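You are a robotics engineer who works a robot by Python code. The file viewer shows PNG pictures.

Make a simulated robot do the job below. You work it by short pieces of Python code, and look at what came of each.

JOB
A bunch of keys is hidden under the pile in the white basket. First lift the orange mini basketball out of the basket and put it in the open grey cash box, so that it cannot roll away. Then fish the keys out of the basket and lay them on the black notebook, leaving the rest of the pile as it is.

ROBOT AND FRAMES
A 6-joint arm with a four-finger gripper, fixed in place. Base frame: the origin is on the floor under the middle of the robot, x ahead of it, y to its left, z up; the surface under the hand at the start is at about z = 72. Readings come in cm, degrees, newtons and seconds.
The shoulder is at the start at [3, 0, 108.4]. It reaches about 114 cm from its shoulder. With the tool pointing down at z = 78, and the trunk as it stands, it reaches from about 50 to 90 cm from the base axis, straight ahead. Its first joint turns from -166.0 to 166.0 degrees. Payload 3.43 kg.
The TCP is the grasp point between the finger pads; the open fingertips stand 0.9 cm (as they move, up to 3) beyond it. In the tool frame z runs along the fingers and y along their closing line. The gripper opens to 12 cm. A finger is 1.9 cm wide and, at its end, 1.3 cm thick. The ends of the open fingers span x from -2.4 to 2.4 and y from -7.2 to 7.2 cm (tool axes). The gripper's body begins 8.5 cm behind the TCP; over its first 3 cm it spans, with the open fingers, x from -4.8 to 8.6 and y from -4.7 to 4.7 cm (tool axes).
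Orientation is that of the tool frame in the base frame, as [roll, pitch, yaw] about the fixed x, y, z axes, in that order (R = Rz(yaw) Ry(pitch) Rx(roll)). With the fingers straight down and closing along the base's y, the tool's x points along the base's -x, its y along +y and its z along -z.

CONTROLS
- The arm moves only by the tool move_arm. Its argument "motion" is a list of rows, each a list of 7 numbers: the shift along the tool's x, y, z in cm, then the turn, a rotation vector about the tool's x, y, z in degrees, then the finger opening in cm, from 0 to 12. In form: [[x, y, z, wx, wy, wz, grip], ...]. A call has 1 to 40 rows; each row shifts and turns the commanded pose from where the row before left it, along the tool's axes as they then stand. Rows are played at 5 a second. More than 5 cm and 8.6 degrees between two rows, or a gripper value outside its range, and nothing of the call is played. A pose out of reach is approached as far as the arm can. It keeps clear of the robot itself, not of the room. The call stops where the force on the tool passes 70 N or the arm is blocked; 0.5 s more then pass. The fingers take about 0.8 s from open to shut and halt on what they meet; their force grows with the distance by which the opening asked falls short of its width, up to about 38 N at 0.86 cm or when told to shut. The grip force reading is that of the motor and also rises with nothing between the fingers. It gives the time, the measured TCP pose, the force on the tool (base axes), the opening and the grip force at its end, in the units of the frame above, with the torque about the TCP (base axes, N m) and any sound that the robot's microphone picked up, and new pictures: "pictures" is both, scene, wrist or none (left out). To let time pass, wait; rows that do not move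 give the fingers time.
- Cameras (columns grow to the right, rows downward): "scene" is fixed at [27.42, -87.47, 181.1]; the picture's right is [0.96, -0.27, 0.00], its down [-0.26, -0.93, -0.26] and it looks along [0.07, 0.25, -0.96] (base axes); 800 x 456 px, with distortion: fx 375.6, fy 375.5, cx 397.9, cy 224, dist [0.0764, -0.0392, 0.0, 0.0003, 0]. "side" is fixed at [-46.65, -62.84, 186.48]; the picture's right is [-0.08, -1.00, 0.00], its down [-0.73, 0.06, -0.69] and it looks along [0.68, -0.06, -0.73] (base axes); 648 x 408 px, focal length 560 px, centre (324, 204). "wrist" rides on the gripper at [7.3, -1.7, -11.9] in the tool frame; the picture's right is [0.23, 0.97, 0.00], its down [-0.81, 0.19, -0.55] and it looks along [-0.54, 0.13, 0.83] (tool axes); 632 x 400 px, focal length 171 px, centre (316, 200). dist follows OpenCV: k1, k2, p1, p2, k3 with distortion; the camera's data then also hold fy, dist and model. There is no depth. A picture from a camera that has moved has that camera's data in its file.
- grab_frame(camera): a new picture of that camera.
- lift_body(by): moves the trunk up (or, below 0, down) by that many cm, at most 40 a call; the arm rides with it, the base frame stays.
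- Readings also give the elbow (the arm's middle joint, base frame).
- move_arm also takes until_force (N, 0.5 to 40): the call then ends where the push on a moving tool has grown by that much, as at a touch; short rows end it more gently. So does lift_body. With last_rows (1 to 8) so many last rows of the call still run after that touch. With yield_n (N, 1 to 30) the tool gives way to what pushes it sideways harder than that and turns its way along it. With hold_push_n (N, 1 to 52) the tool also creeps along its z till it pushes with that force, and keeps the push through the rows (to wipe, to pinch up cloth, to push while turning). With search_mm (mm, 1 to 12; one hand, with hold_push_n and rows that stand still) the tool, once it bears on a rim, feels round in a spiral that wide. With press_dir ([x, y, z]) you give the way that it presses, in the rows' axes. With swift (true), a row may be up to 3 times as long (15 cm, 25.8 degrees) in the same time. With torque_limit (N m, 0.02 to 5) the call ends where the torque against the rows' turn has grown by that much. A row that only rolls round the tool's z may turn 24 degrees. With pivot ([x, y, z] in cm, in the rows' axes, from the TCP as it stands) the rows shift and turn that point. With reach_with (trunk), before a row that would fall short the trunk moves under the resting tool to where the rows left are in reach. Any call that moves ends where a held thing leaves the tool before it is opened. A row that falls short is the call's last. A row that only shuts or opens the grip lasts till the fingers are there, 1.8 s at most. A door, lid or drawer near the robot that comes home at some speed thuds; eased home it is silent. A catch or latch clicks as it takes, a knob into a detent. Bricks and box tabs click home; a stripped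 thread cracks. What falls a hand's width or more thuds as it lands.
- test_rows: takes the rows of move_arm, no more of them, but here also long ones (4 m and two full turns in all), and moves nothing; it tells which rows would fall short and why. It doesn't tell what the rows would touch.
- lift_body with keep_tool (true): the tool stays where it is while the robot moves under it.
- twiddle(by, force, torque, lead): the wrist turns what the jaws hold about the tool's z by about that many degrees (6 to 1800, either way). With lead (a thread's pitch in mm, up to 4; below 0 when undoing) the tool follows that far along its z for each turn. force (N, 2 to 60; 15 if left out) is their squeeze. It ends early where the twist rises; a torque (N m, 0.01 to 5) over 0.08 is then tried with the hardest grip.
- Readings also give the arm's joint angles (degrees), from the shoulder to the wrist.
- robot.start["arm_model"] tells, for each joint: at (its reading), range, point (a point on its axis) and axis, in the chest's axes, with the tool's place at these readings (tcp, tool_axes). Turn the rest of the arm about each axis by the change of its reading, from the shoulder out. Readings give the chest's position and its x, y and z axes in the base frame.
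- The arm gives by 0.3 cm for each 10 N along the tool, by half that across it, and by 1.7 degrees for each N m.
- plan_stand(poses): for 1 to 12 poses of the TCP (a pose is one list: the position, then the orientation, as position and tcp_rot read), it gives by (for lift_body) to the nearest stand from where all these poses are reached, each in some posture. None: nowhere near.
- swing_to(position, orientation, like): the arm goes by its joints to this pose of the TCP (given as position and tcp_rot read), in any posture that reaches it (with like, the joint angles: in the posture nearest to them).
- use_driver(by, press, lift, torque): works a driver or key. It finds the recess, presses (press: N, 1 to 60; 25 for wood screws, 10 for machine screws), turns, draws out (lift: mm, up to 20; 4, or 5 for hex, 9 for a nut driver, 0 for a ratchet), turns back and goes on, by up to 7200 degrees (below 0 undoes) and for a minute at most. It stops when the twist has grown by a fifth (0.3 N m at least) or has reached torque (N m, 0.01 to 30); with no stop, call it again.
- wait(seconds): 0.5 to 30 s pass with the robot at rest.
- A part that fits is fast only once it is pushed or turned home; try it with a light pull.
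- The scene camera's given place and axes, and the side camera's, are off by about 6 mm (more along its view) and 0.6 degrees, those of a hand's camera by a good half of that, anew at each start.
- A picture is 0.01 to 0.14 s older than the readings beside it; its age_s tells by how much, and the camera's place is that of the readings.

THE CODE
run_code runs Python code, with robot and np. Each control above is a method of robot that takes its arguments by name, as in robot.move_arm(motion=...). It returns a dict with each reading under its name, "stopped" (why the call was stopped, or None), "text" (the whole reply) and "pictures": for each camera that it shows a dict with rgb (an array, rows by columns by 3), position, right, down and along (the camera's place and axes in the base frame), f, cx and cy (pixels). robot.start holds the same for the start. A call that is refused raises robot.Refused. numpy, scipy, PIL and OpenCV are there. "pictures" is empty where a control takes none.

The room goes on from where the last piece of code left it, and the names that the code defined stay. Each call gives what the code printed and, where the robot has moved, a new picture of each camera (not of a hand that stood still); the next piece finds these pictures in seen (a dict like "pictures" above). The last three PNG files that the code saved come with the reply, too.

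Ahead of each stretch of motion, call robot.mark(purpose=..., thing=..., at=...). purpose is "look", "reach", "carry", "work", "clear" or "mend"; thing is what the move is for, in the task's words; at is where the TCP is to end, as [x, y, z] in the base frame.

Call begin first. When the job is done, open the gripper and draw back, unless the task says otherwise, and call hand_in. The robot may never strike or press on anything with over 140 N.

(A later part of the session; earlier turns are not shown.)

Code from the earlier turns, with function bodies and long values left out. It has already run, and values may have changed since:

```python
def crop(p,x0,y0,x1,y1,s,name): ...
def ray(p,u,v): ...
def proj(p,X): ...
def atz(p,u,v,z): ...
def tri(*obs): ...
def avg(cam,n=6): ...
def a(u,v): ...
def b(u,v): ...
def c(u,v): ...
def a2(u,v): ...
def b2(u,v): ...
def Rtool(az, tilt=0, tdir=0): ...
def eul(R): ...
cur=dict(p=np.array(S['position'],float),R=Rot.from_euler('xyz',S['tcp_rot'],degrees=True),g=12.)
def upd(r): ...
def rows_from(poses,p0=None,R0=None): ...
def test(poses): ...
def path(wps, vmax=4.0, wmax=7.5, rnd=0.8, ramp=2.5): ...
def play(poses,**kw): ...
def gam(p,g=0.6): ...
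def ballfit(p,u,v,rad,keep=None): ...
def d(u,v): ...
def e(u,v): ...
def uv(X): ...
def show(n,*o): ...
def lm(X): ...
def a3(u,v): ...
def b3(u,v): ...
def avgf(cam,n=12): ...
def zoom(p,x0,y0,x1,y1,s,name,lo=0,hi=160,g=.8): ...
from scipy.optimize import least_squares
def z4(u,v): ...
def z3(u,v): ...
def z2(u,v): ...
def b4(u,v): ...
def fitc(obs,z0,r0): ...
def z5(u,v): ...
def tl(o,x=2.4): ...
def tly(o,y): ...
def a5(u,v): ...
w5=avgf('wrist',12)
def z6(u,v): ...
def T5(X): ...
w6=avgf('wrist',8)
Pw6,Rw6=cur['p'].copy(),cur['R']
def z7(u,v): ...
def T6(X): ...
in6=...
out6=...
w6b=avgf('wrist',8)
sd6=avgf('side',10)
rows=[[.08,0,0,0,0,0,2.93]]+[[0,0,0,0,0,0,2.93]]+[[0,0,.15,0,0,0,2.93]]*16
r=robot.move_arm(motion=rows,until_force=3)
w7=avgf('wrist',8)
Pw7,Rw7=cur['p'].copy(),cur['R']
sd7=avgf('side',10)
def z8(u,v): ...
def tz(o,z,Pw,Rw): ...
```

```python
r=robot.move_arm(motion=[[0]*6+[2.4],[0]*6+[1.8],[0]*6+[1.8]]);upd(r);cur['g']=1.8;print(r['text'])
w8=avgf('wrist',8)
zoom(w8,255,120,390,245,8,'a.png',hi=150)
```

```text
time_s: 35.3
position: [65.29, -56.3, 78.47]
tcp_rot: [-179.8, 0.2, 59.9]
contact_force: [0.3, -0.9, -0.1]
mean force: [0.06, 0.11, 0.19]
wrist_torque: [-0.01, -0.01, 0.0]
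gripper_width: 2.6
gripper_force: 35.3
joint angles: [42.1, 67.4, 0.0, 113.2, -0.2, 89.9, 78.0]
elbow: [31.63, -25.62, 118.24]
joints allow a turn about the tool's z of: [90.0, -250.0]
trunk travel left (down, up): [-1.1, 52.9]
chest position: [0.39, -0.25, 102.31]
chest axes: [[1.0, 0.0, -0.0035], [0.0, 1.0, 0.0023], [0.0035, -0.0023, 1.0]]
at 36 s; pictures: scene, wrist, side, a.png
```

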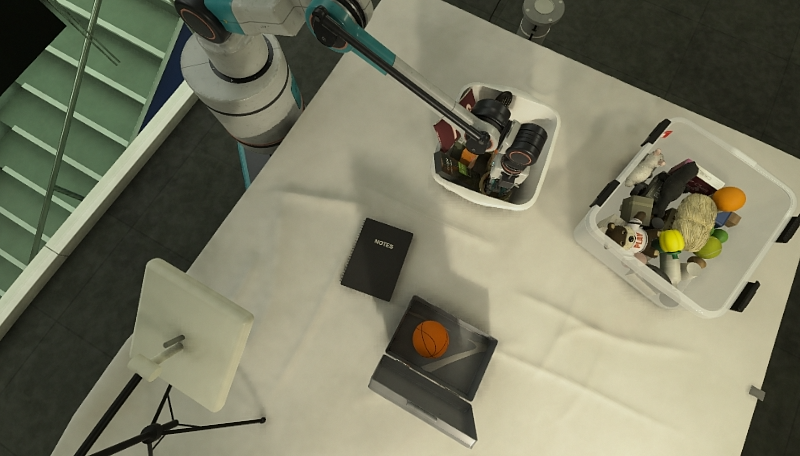

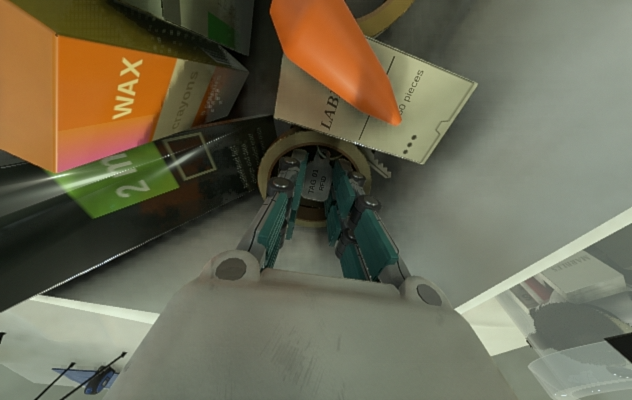

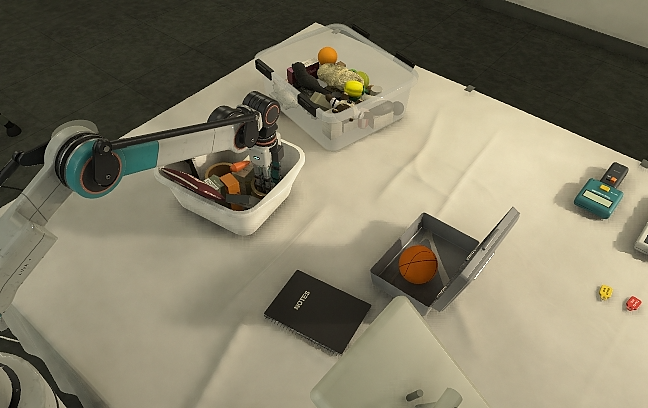

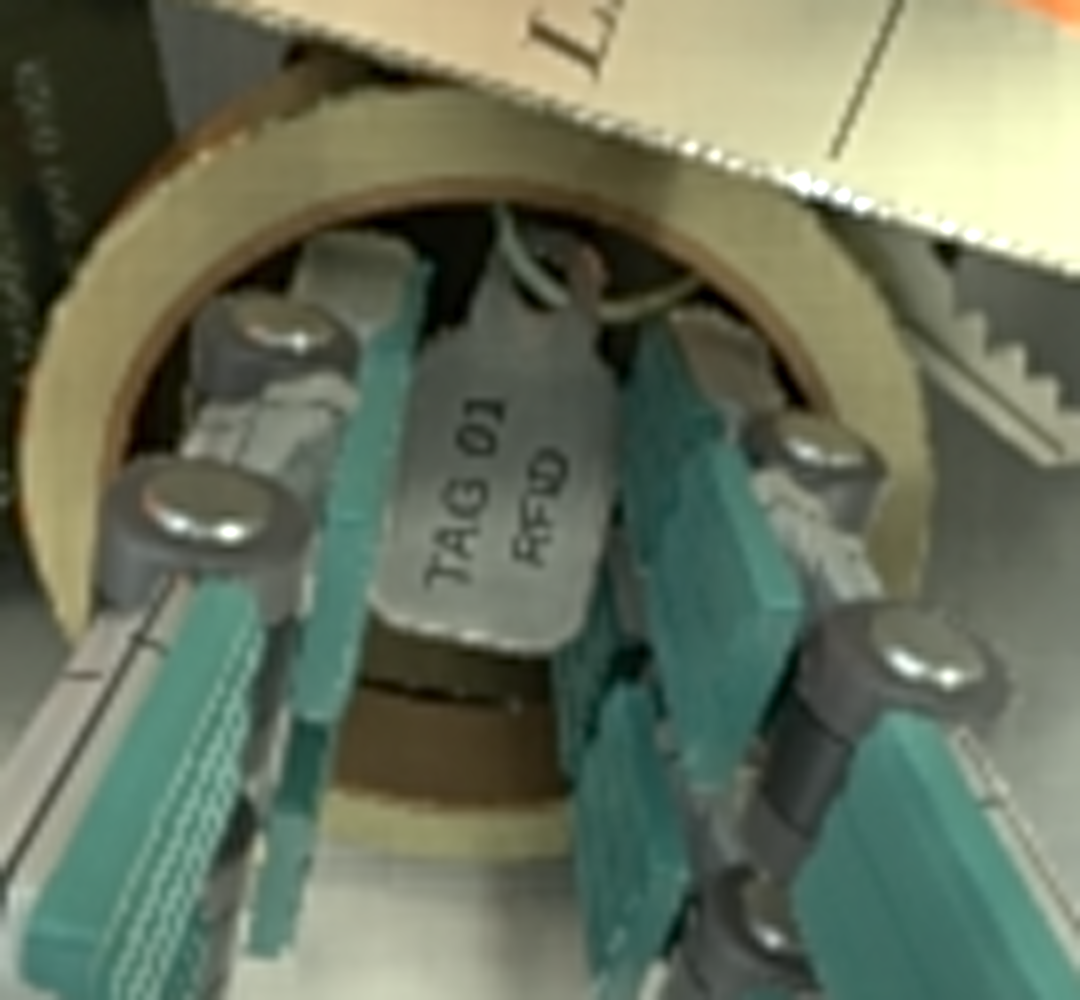

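```python
robot.mark(purpose='work',thing='bunch of keys',at=[64.2,-58.2,88])
def look():
    global wl,sl_,cl
    wl=avgf('wrist',8);sl_=avgf('side',8);cl=avgf('scene',8)
    zoom(wl,235,85,415,245,6,'a.png',hi=170);zoom(sl_,225,140,305,212,12,'b.png',hi=220);zoom(cl,462,140,542,212,12,'c.png',hi=200)
rows=[[0,0,-.3,0,0,0,1.8]]*8+[[-.15,0,-.25,0,0,0,1.8]]*2
r=robot.move_arm(motion=rows,until_force=6);upd(r);print(r['text']);look()
```

```text
time_s: 39.0
position: [65.23, -56.56, 81.42]
tcp_rot: [-179.8, 0.2, 59.9]
contact_force: [0.2, -0.6, -0.7]
wrist_torque: [0.0, -0.01, -0.04]
gripper_width: 2.6
gripper_force: 35.2
joint angles: [42.3, 65.3, 0.0, 110.7, -0.2, 89.9, 77.8]
elbow: [30.77, -25.22, 119.78]
joints allow a turn about the tool's z of: [90.0, -250.0]
trunk travel left (down, up): [-1.1, 52.9]
chest position: [0.39, -0.25, 102.31]
chest axes: [[1.0, 0.0, -0.0035], [0.0, 1.0, 0.0023], [0.0035, -0.0023, 1.0]]
at 39 s; pictures: scene, wrist, side, a.png, b.png, c.png
```

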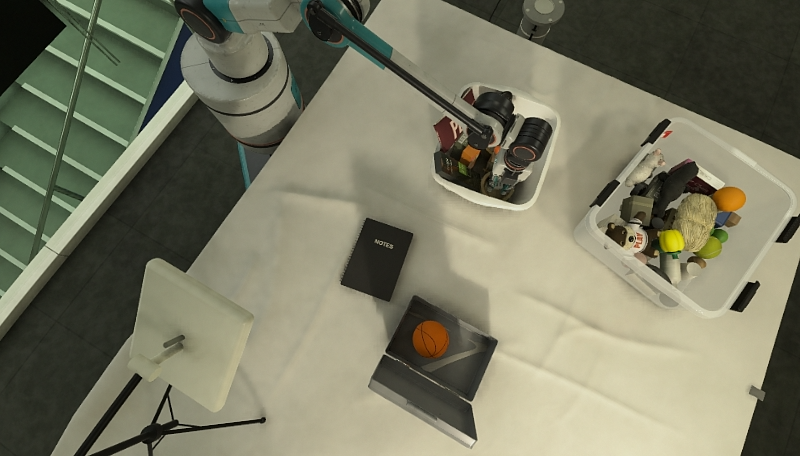

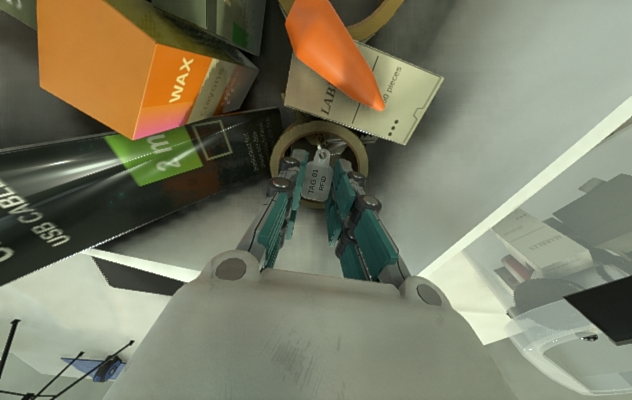

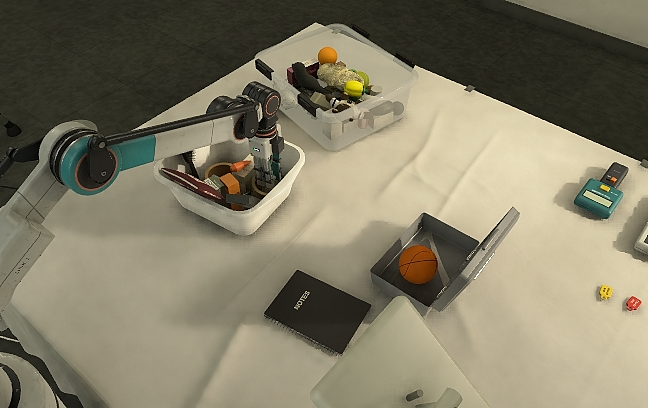

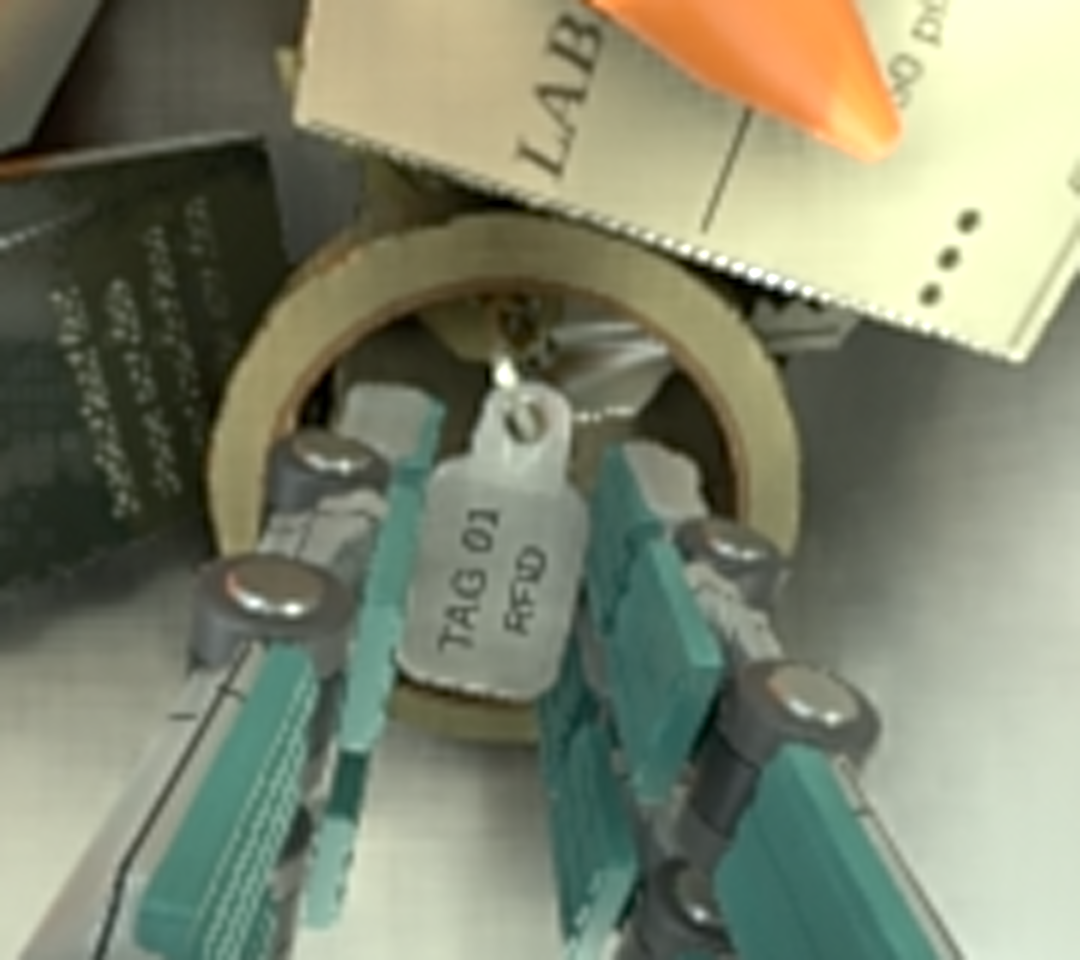

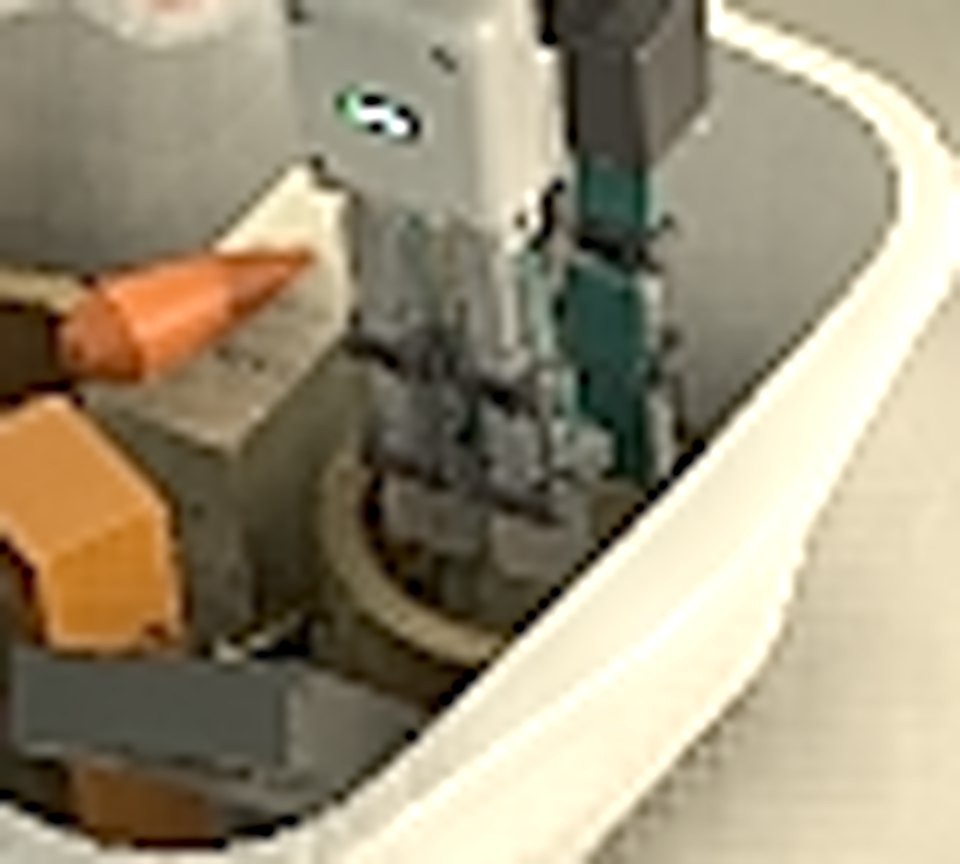

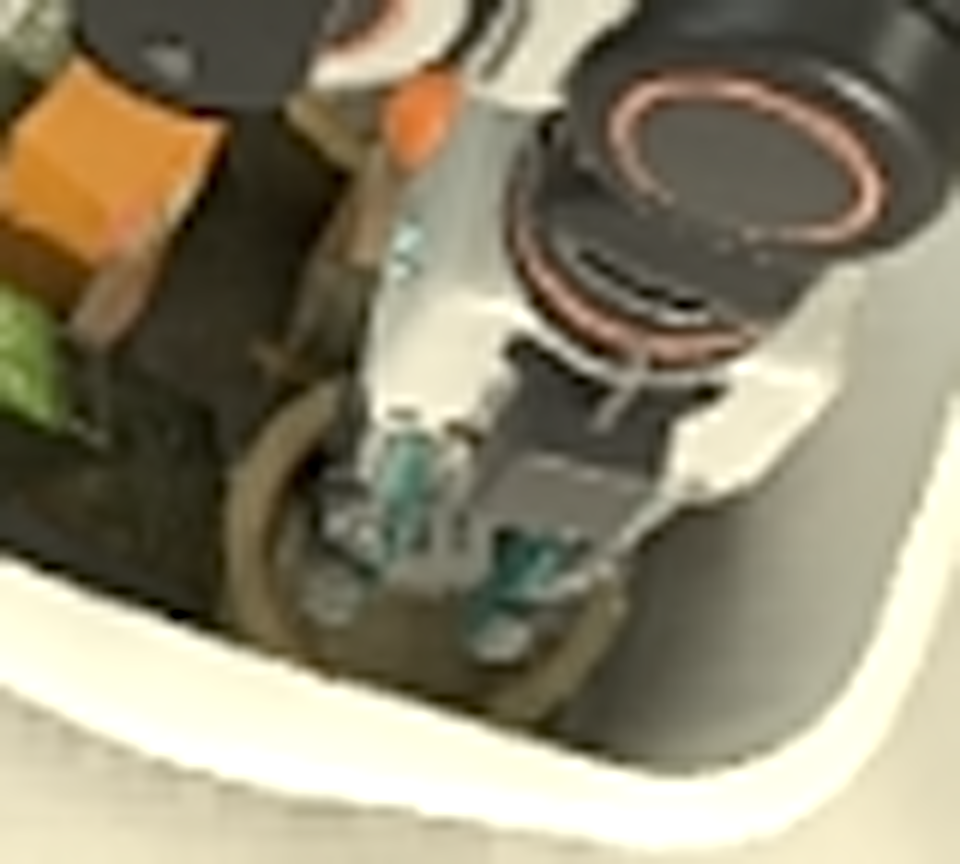

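```python
rows=[[-.3,0,-.25,0,0,0,1.8]]*8+[[-.05,0,-.4,0,0,0,1.8]]*5
r=robot.move_arm(motion=rows,until_force=6);upd(r);print(r['text']);look()
```

```text
time_s: 42.1
position: [63.83, -58.99, 85.35]
tcp_rot: [-179.8, 0.2, 59.9]
contact_force: [0.3, 0.0, -0.9]
wrist_torque: [-0.01, 0.02, 0.01]
gripper_width: 2.6
gripper_force: 34.6
joint angles: [44.1, 63.9, 0.0, 105.9, -0.2, 89.9, 76.0]
elbow: [29.58, -26.05, 120.63]
joints allow a turn about the tool's z of: [90.0, -240.0]
trunk travel left (down, up): [-1.1, 52.9]
chest position: [0.37, -0.26, 102.31]
chest axes: [[1.0, 0.0, -0.0033], [0.0, 1.0, 0.0023], [0.0033, -0.0023, 1.0]]
at 42 s; pictures: scene, wrist, side, a.png, b.png, c.png
```

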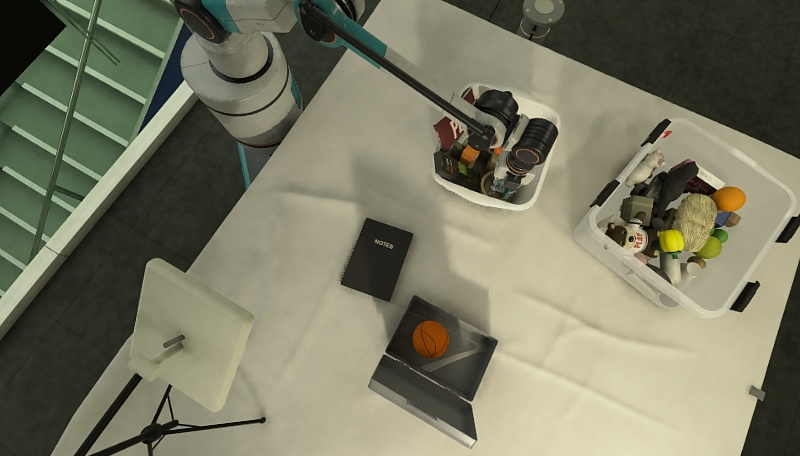

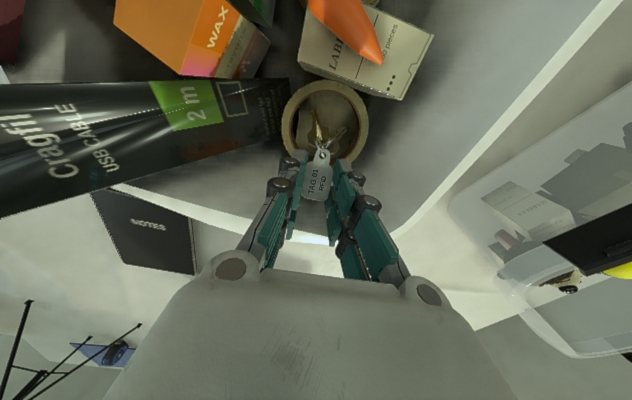

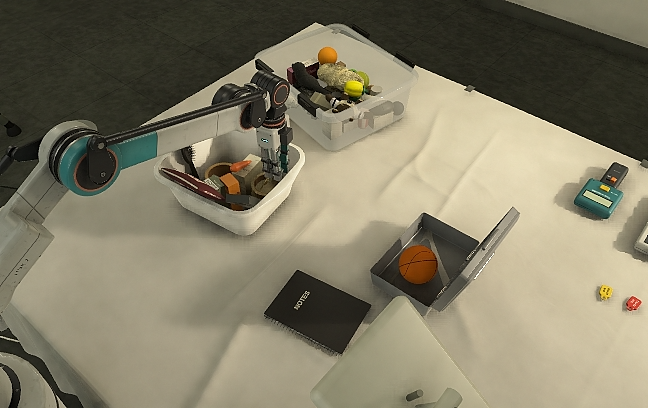

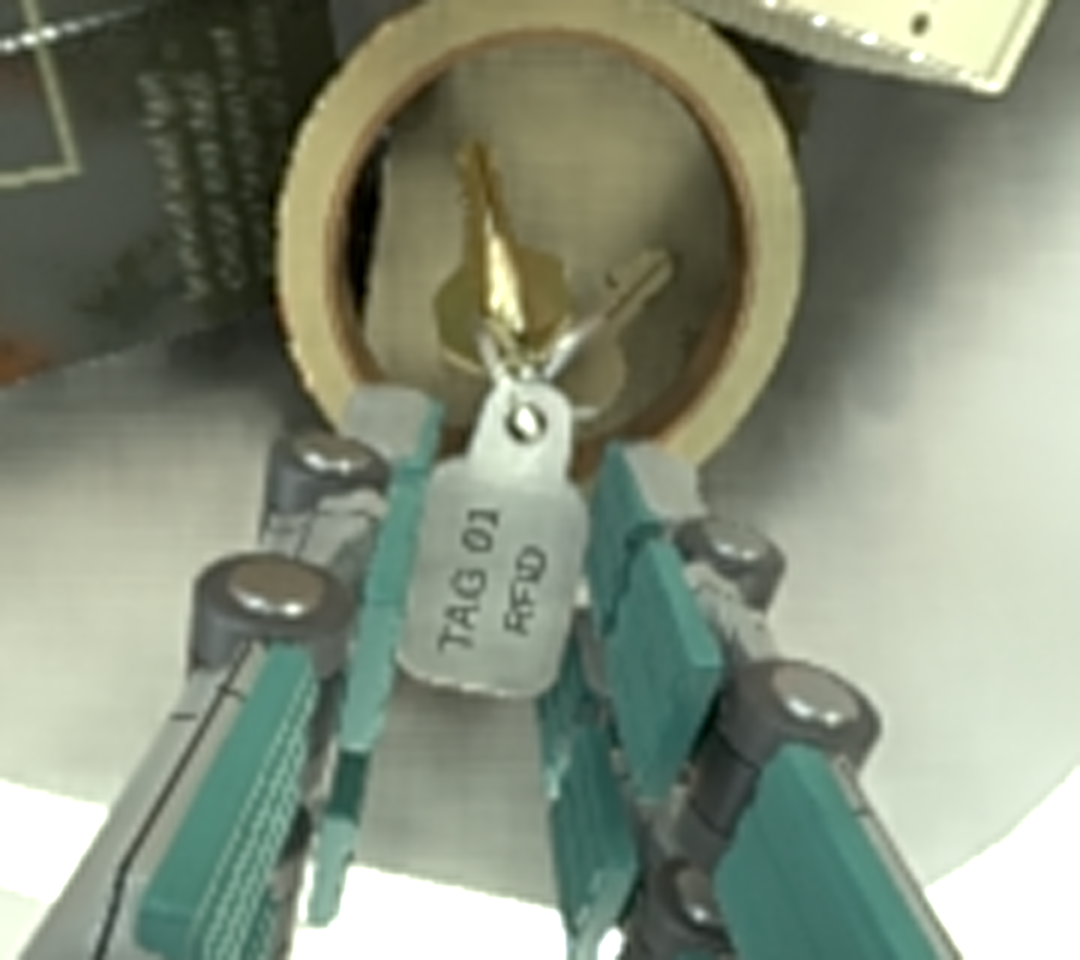

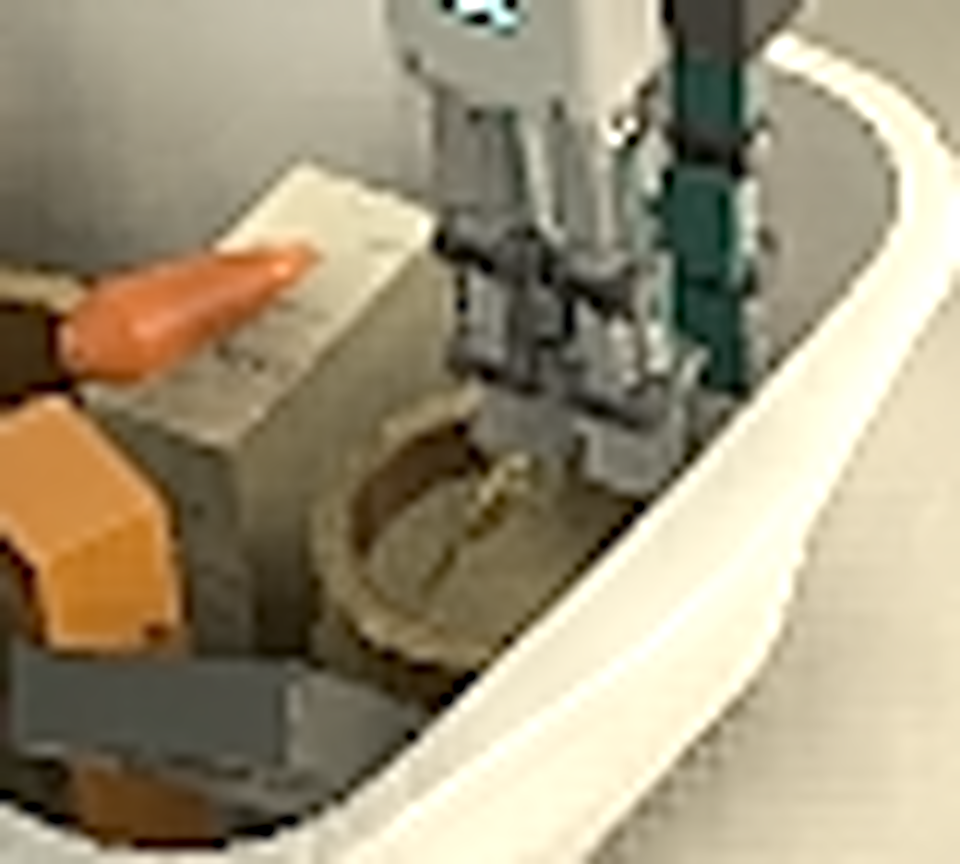

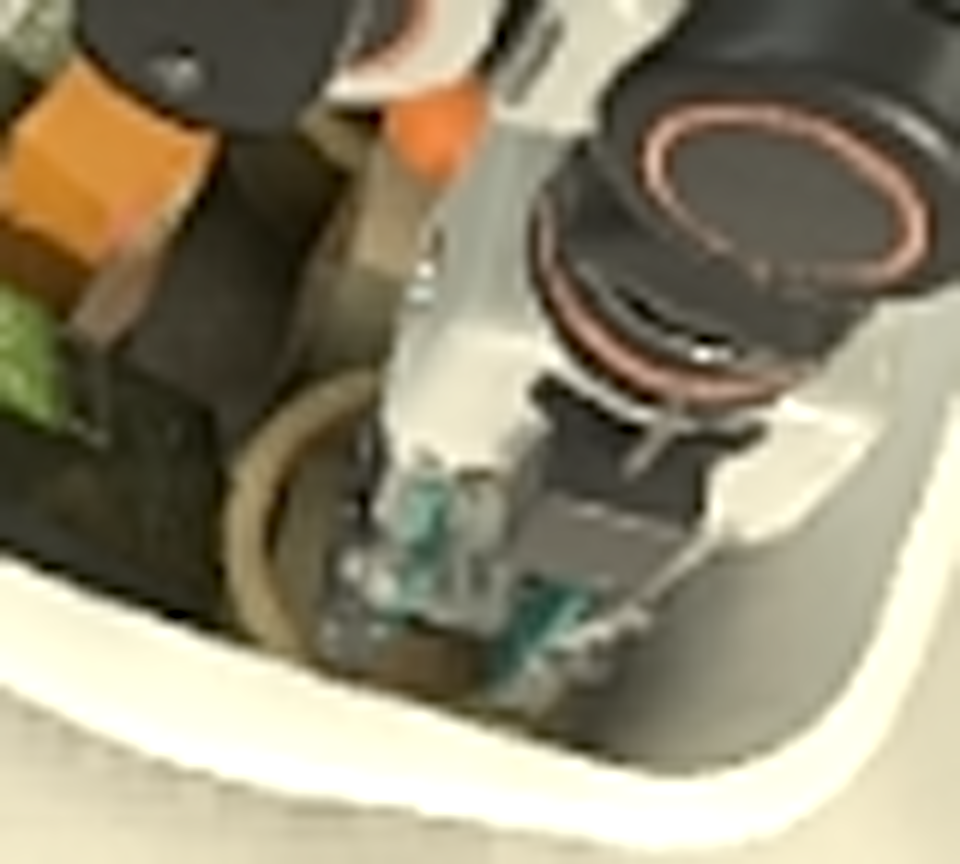

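```python
NB=np.array([26.5,-67.4,0]);NA=np.array([np.cos(np.radians(55.3)),np.sin(np.radians(55.3)),0])
def nb(s,z):return NB+NA*s+np.array([0,0,z])
Rn=Rtool(56)
ps=path([([63.9,-58.9,101],Rtool(60),1.8),([46,-63,100],Rtool(58),1.8),(nb(2.5,91),Rn,1.8),(nb(2.3,86.5),Rn,1.8)],vmax=2.5,rnd=1.0,ramp=3)
t=test(ps+[(nb(-4,75),Rn,1.8)]);print(len(ps),t)
if t.startswith('every'):
    robot.mark(purpose='carry',thing='bunch of keys',at=nb(-4,75.8).round(1).tolist())
    r=play(ps)
    wl=avgf('wrist',6);sl_=avgf('side',6);cl=avgf('scene',6)
    zoom(wl,200,30,440,250,4.5,'a.png',hi=200);zoom(sl_,250,220,390,360,7,'b.png',hi=220);zoom(cl,420,70,580,220,6,'c.png',hi=255,g=1)
```

```text
27 every row is in reach
time_s: 47.7
position: [27.75, -65.41, 86.29]
tcp_rot: [-179.9, -0.3, 56.1]
contact_force: [0.3, 0.0, -0.5]
wrist_torque: [-0.01, -0.01, 0.0]
gripper_width: 2.6
gripper_force: 35.0
joint angles: [69.3, 42.7, 0.0, 124.9, 0.2, 90.0, 54.6]
elbow: [13.11, -26.56, 133.07]
joints allow a turn about the tool's z of: [110.0, -220.0]
trunk travel left (down, up): [-1.1, 52.9]
chest position: [0.04, -0.3, 102.28]
chest axes: [[1.0, 0.0, -0.0016], [0.0, 1.0, 0.0027], [0.0016, -0.0027, 1.0]]
at 48 s; pictures: scene, wrist, side, a.png, b.png, c.png
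```

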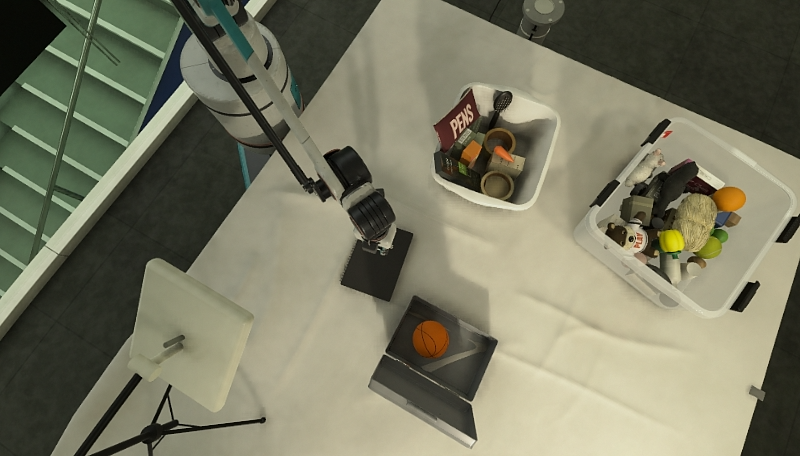

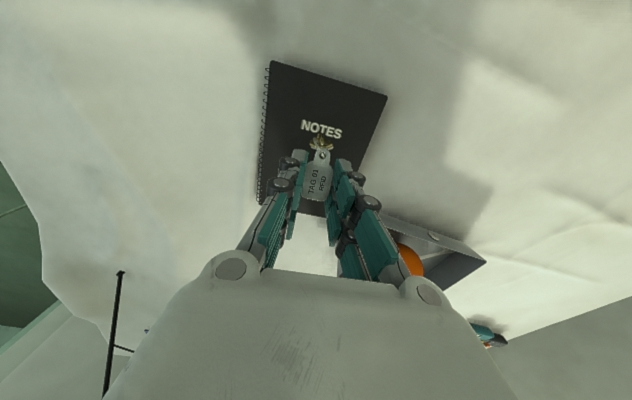

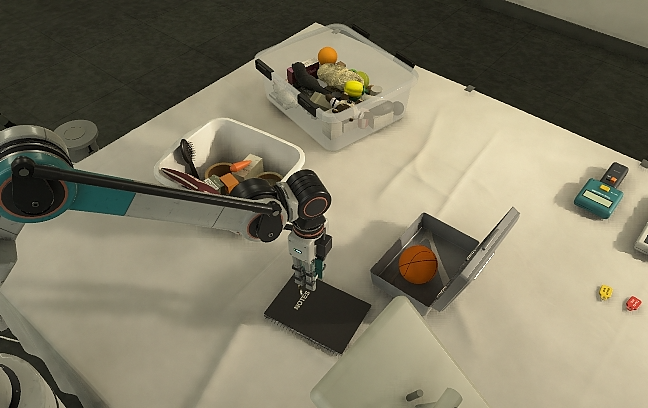

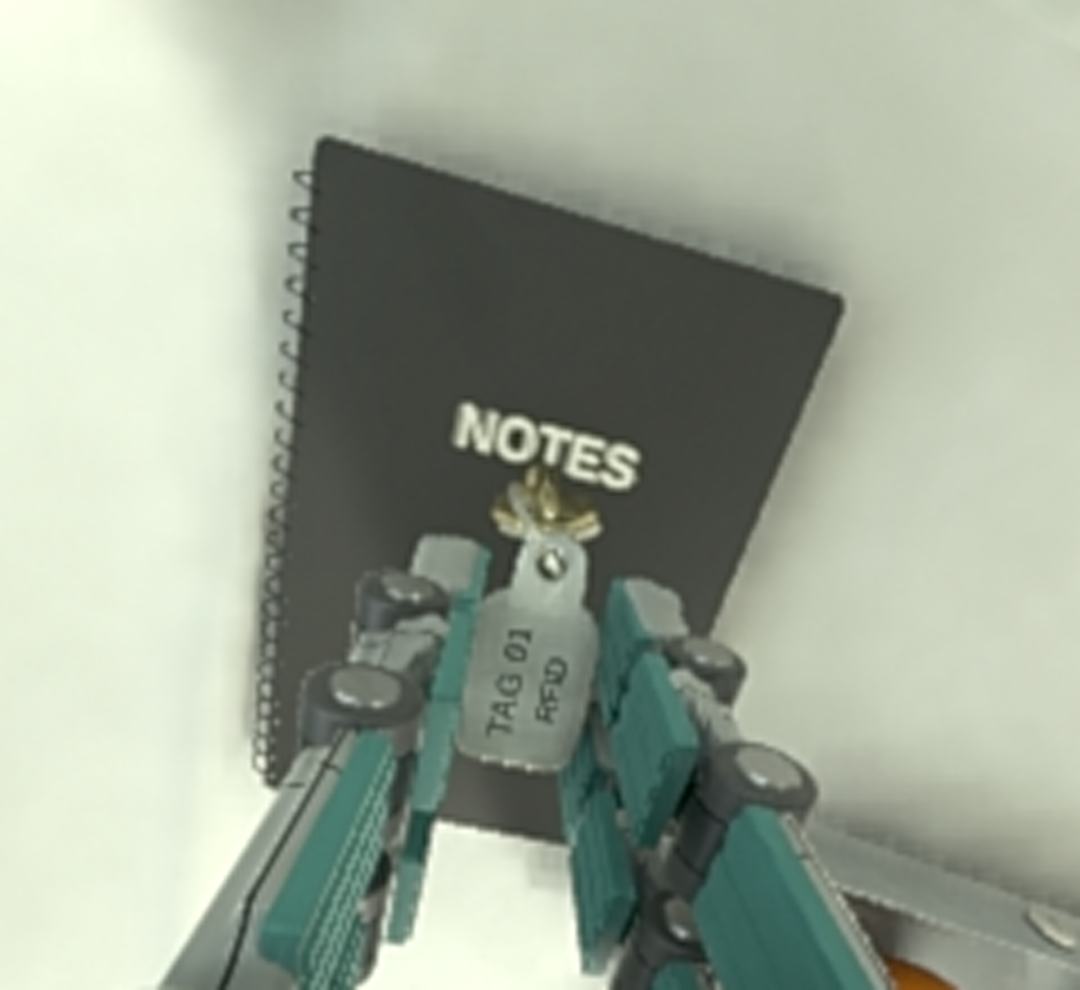

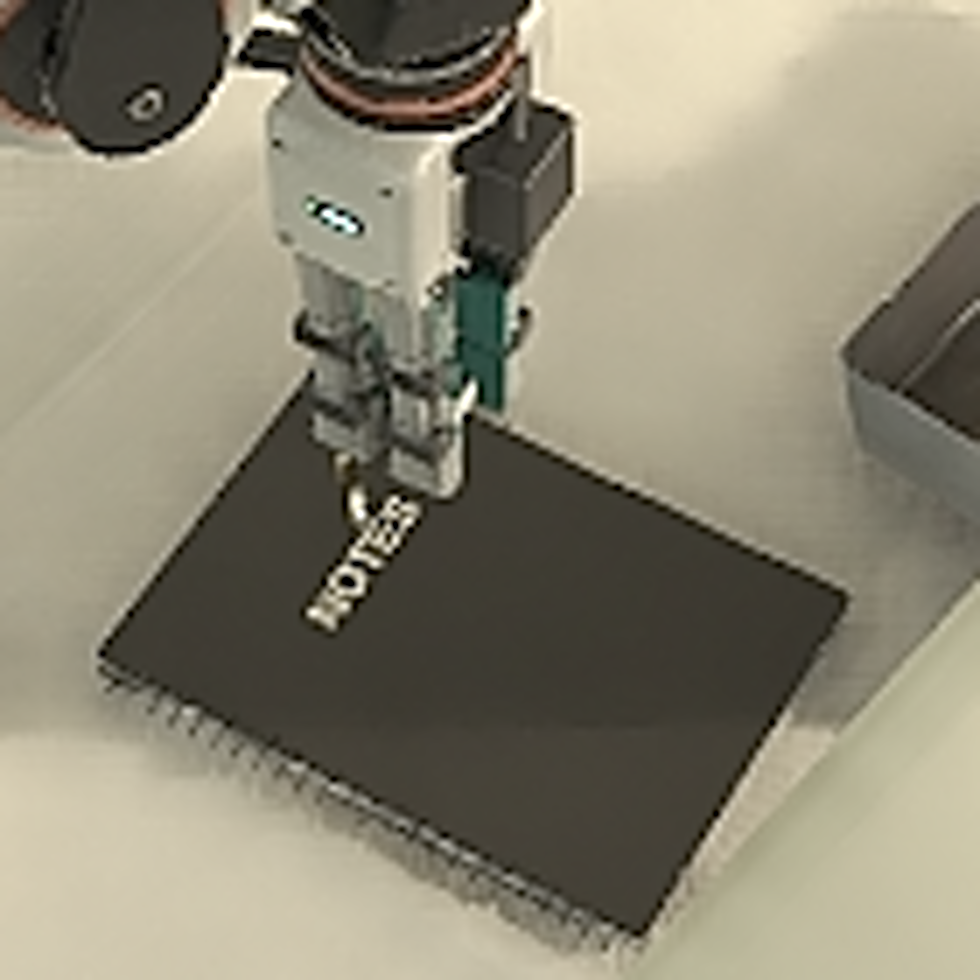

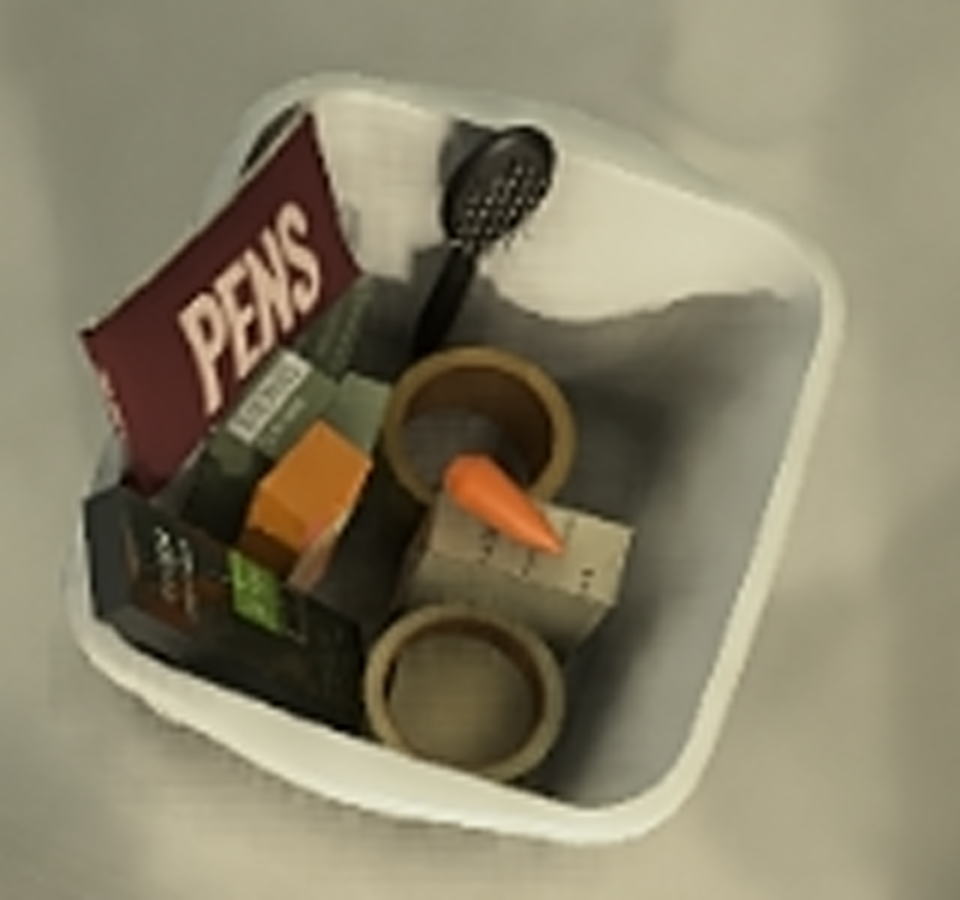

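```python
ps=path([(nb(1.2,83.8),Rn,1.8),(nb(-1.8,81.5),Rn,1.8),(nb(-3.6,78.6),Rn,1.8),(nb(-4,76.9),Rn,1.8)],vmax=0.5,rnd=1.5,ramp=1)
ps+=[(nb(-4,76.9-.2*i),Rn,1.8) for i in range(1,10)]
print(len(ps))
r=play(ps,until_force=3)
wl=avgf('wrist',6);sl_=avgf('side',6)
zoom(wl,200,30,440,250,4.5,'a.png',hi=200);zoom(sl_,250,220,390,360,7,'b.png',hi=220)
```

```text
34
time_s: 49.9
position: [27.04, -66.54, 83.8]
tcp_rot: [179.5, -0.1, 56.0]
contact_force: [-0.2, -0.3, -0.1]
wrist_torque: [0.0, 0.02, 0.02]
gripper_width: 2.6
gripper_force: 35.2
joint angles: [70.3, 45.5, 0.0, 127.1, 0.3, 89.4, 53.7]
elbow: [13.05, -27.83, 131.2]
joints allow a turn about the tool's z of: [110.0, -220.0]
trunk travel left (down, up): [-1.1, 52.9]
chest position: [0.04, -0.3, 102.28]
chest axes: [[1.0, 0.0, -0.0015], [0.0, 1.0, 0.0027], [0.0015, -0.0027, 1.0]]
stopped in row 8: the force on the tool changed by as much as was asked; the commanded pose now lies on the row's line, as far along as the tool got
at 50 s; pictures: scene, wrist, side, a.png, b.png
```

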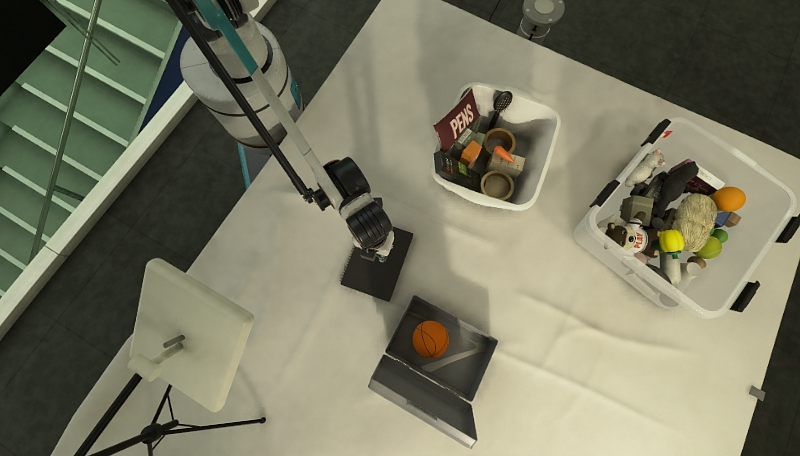

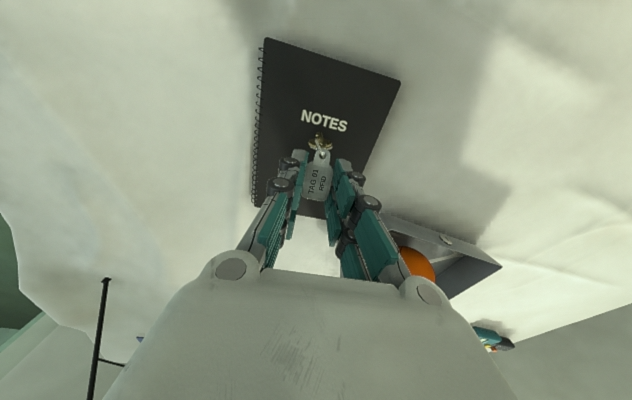

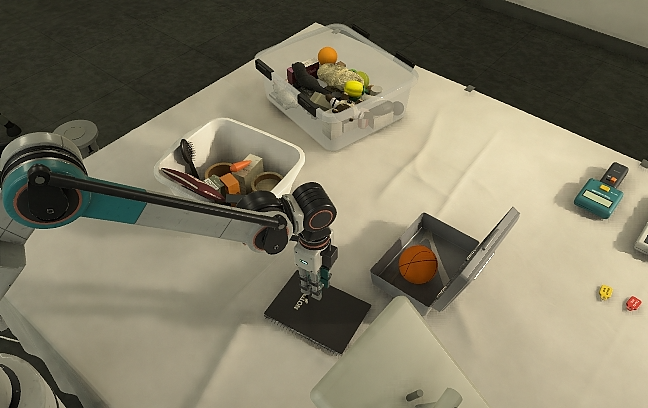

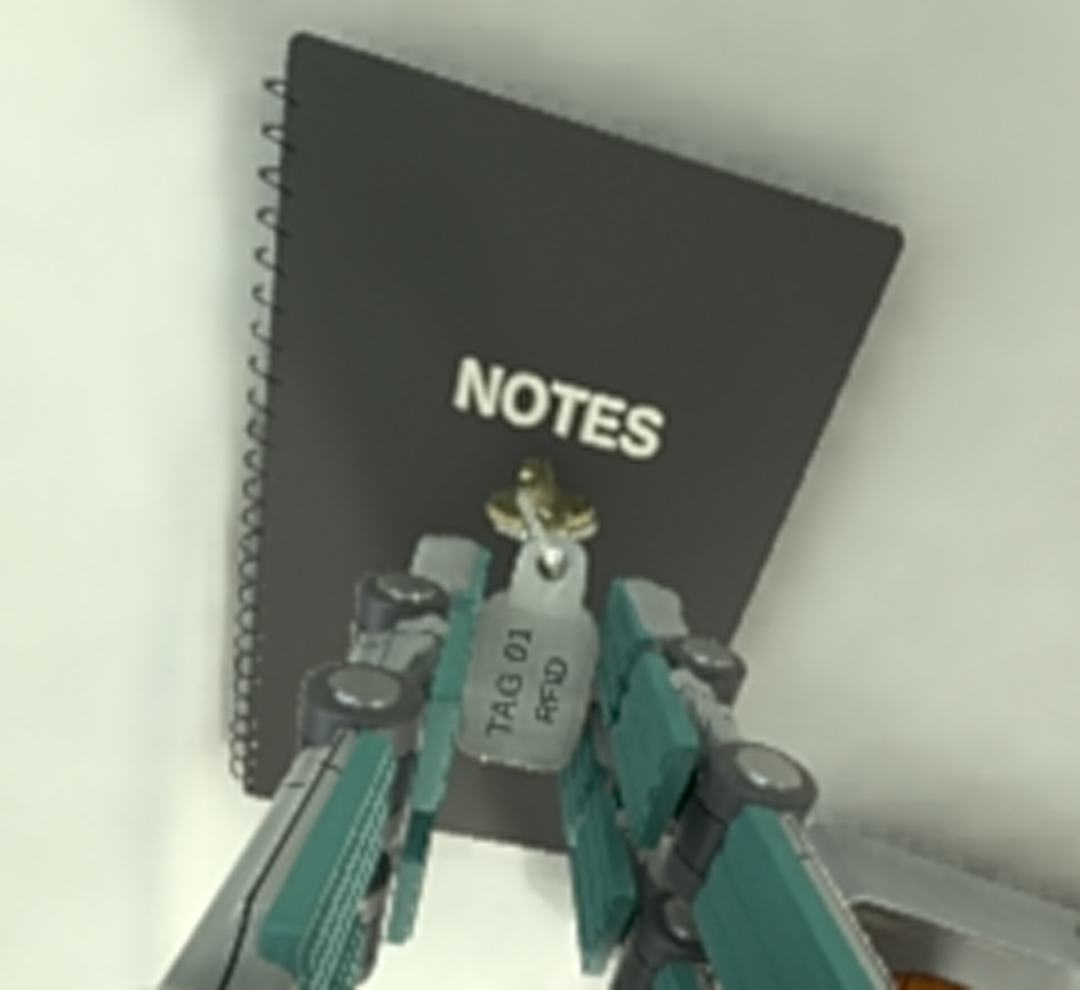

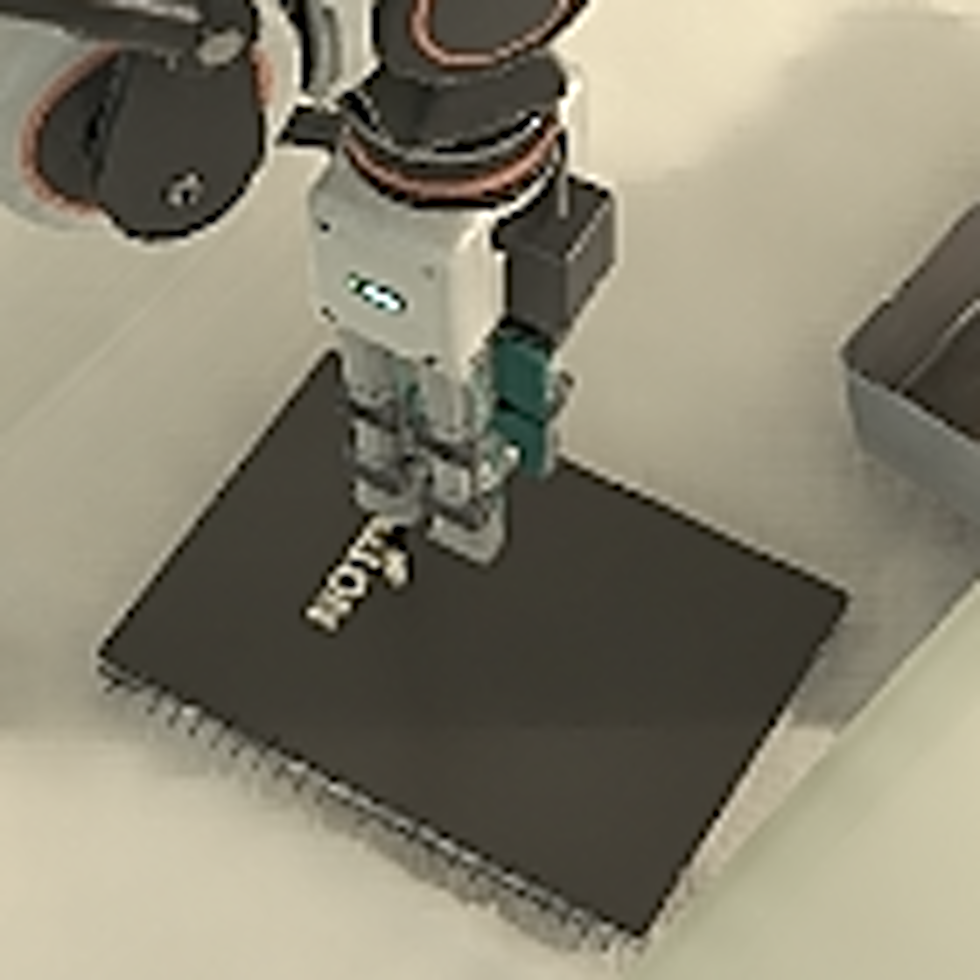

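```python
ps=path([(nb(-.6,83.45),Rn,1.8),(nb(-2.2,82.5),Rn,1.8),(nb(-3.7,80.6),Rn,1.8),(nb(-4.6,77.0),Rn,1.8)],vmax=0.5,rnd=1.2,ramp=1)
ps+=[(nb(-4.6,77-.2*i),Rn,1.8) for i in range(1,10)]
r=play(ps,until_force=3.5)
wl=avgf('wrist',6);sl_=avgf('side',6)
zoom(wl,200,30,440,250,4.5,'a.png',hi=200);zoom(sl_,250,220,390,360,7,'b.png',hi=220)
```

```text
time_s: 54.4
position: [24.14, -70.87, 78.31]
tcp_rot: [-180.0, 0.1, 55.9]
contact_force: [1.2, 0.2, -0.1]
wrist_torque: [-0.02, 0.01, -0.02]
gripper_width: 2.6
gripper_force: 35.0
joint angles: [73.4, 53.9, 0.0, 128.4, -0.1, 89.8, 50.6]
elbow: [12.59, -32.29, 126.9]
joints allow a turn about the tool's z of: [120.0, -220.0]
trunk travel left (down, up): [-1.1, 52.9]
chest position: [0.02, -0.32, 102.28]
chest axes: [[1.0, 0.0, -0.0014], [0.0, 1.0, 0.003], [0.0014, -0.003, 1.0]]
stopped in row 19: the force on the tool changed by as much as was asked; the commanded pose now lies on the row's line, as far along as the tool got
at 54 s; pictures: scene, wrist, side, a.png, b.png
```

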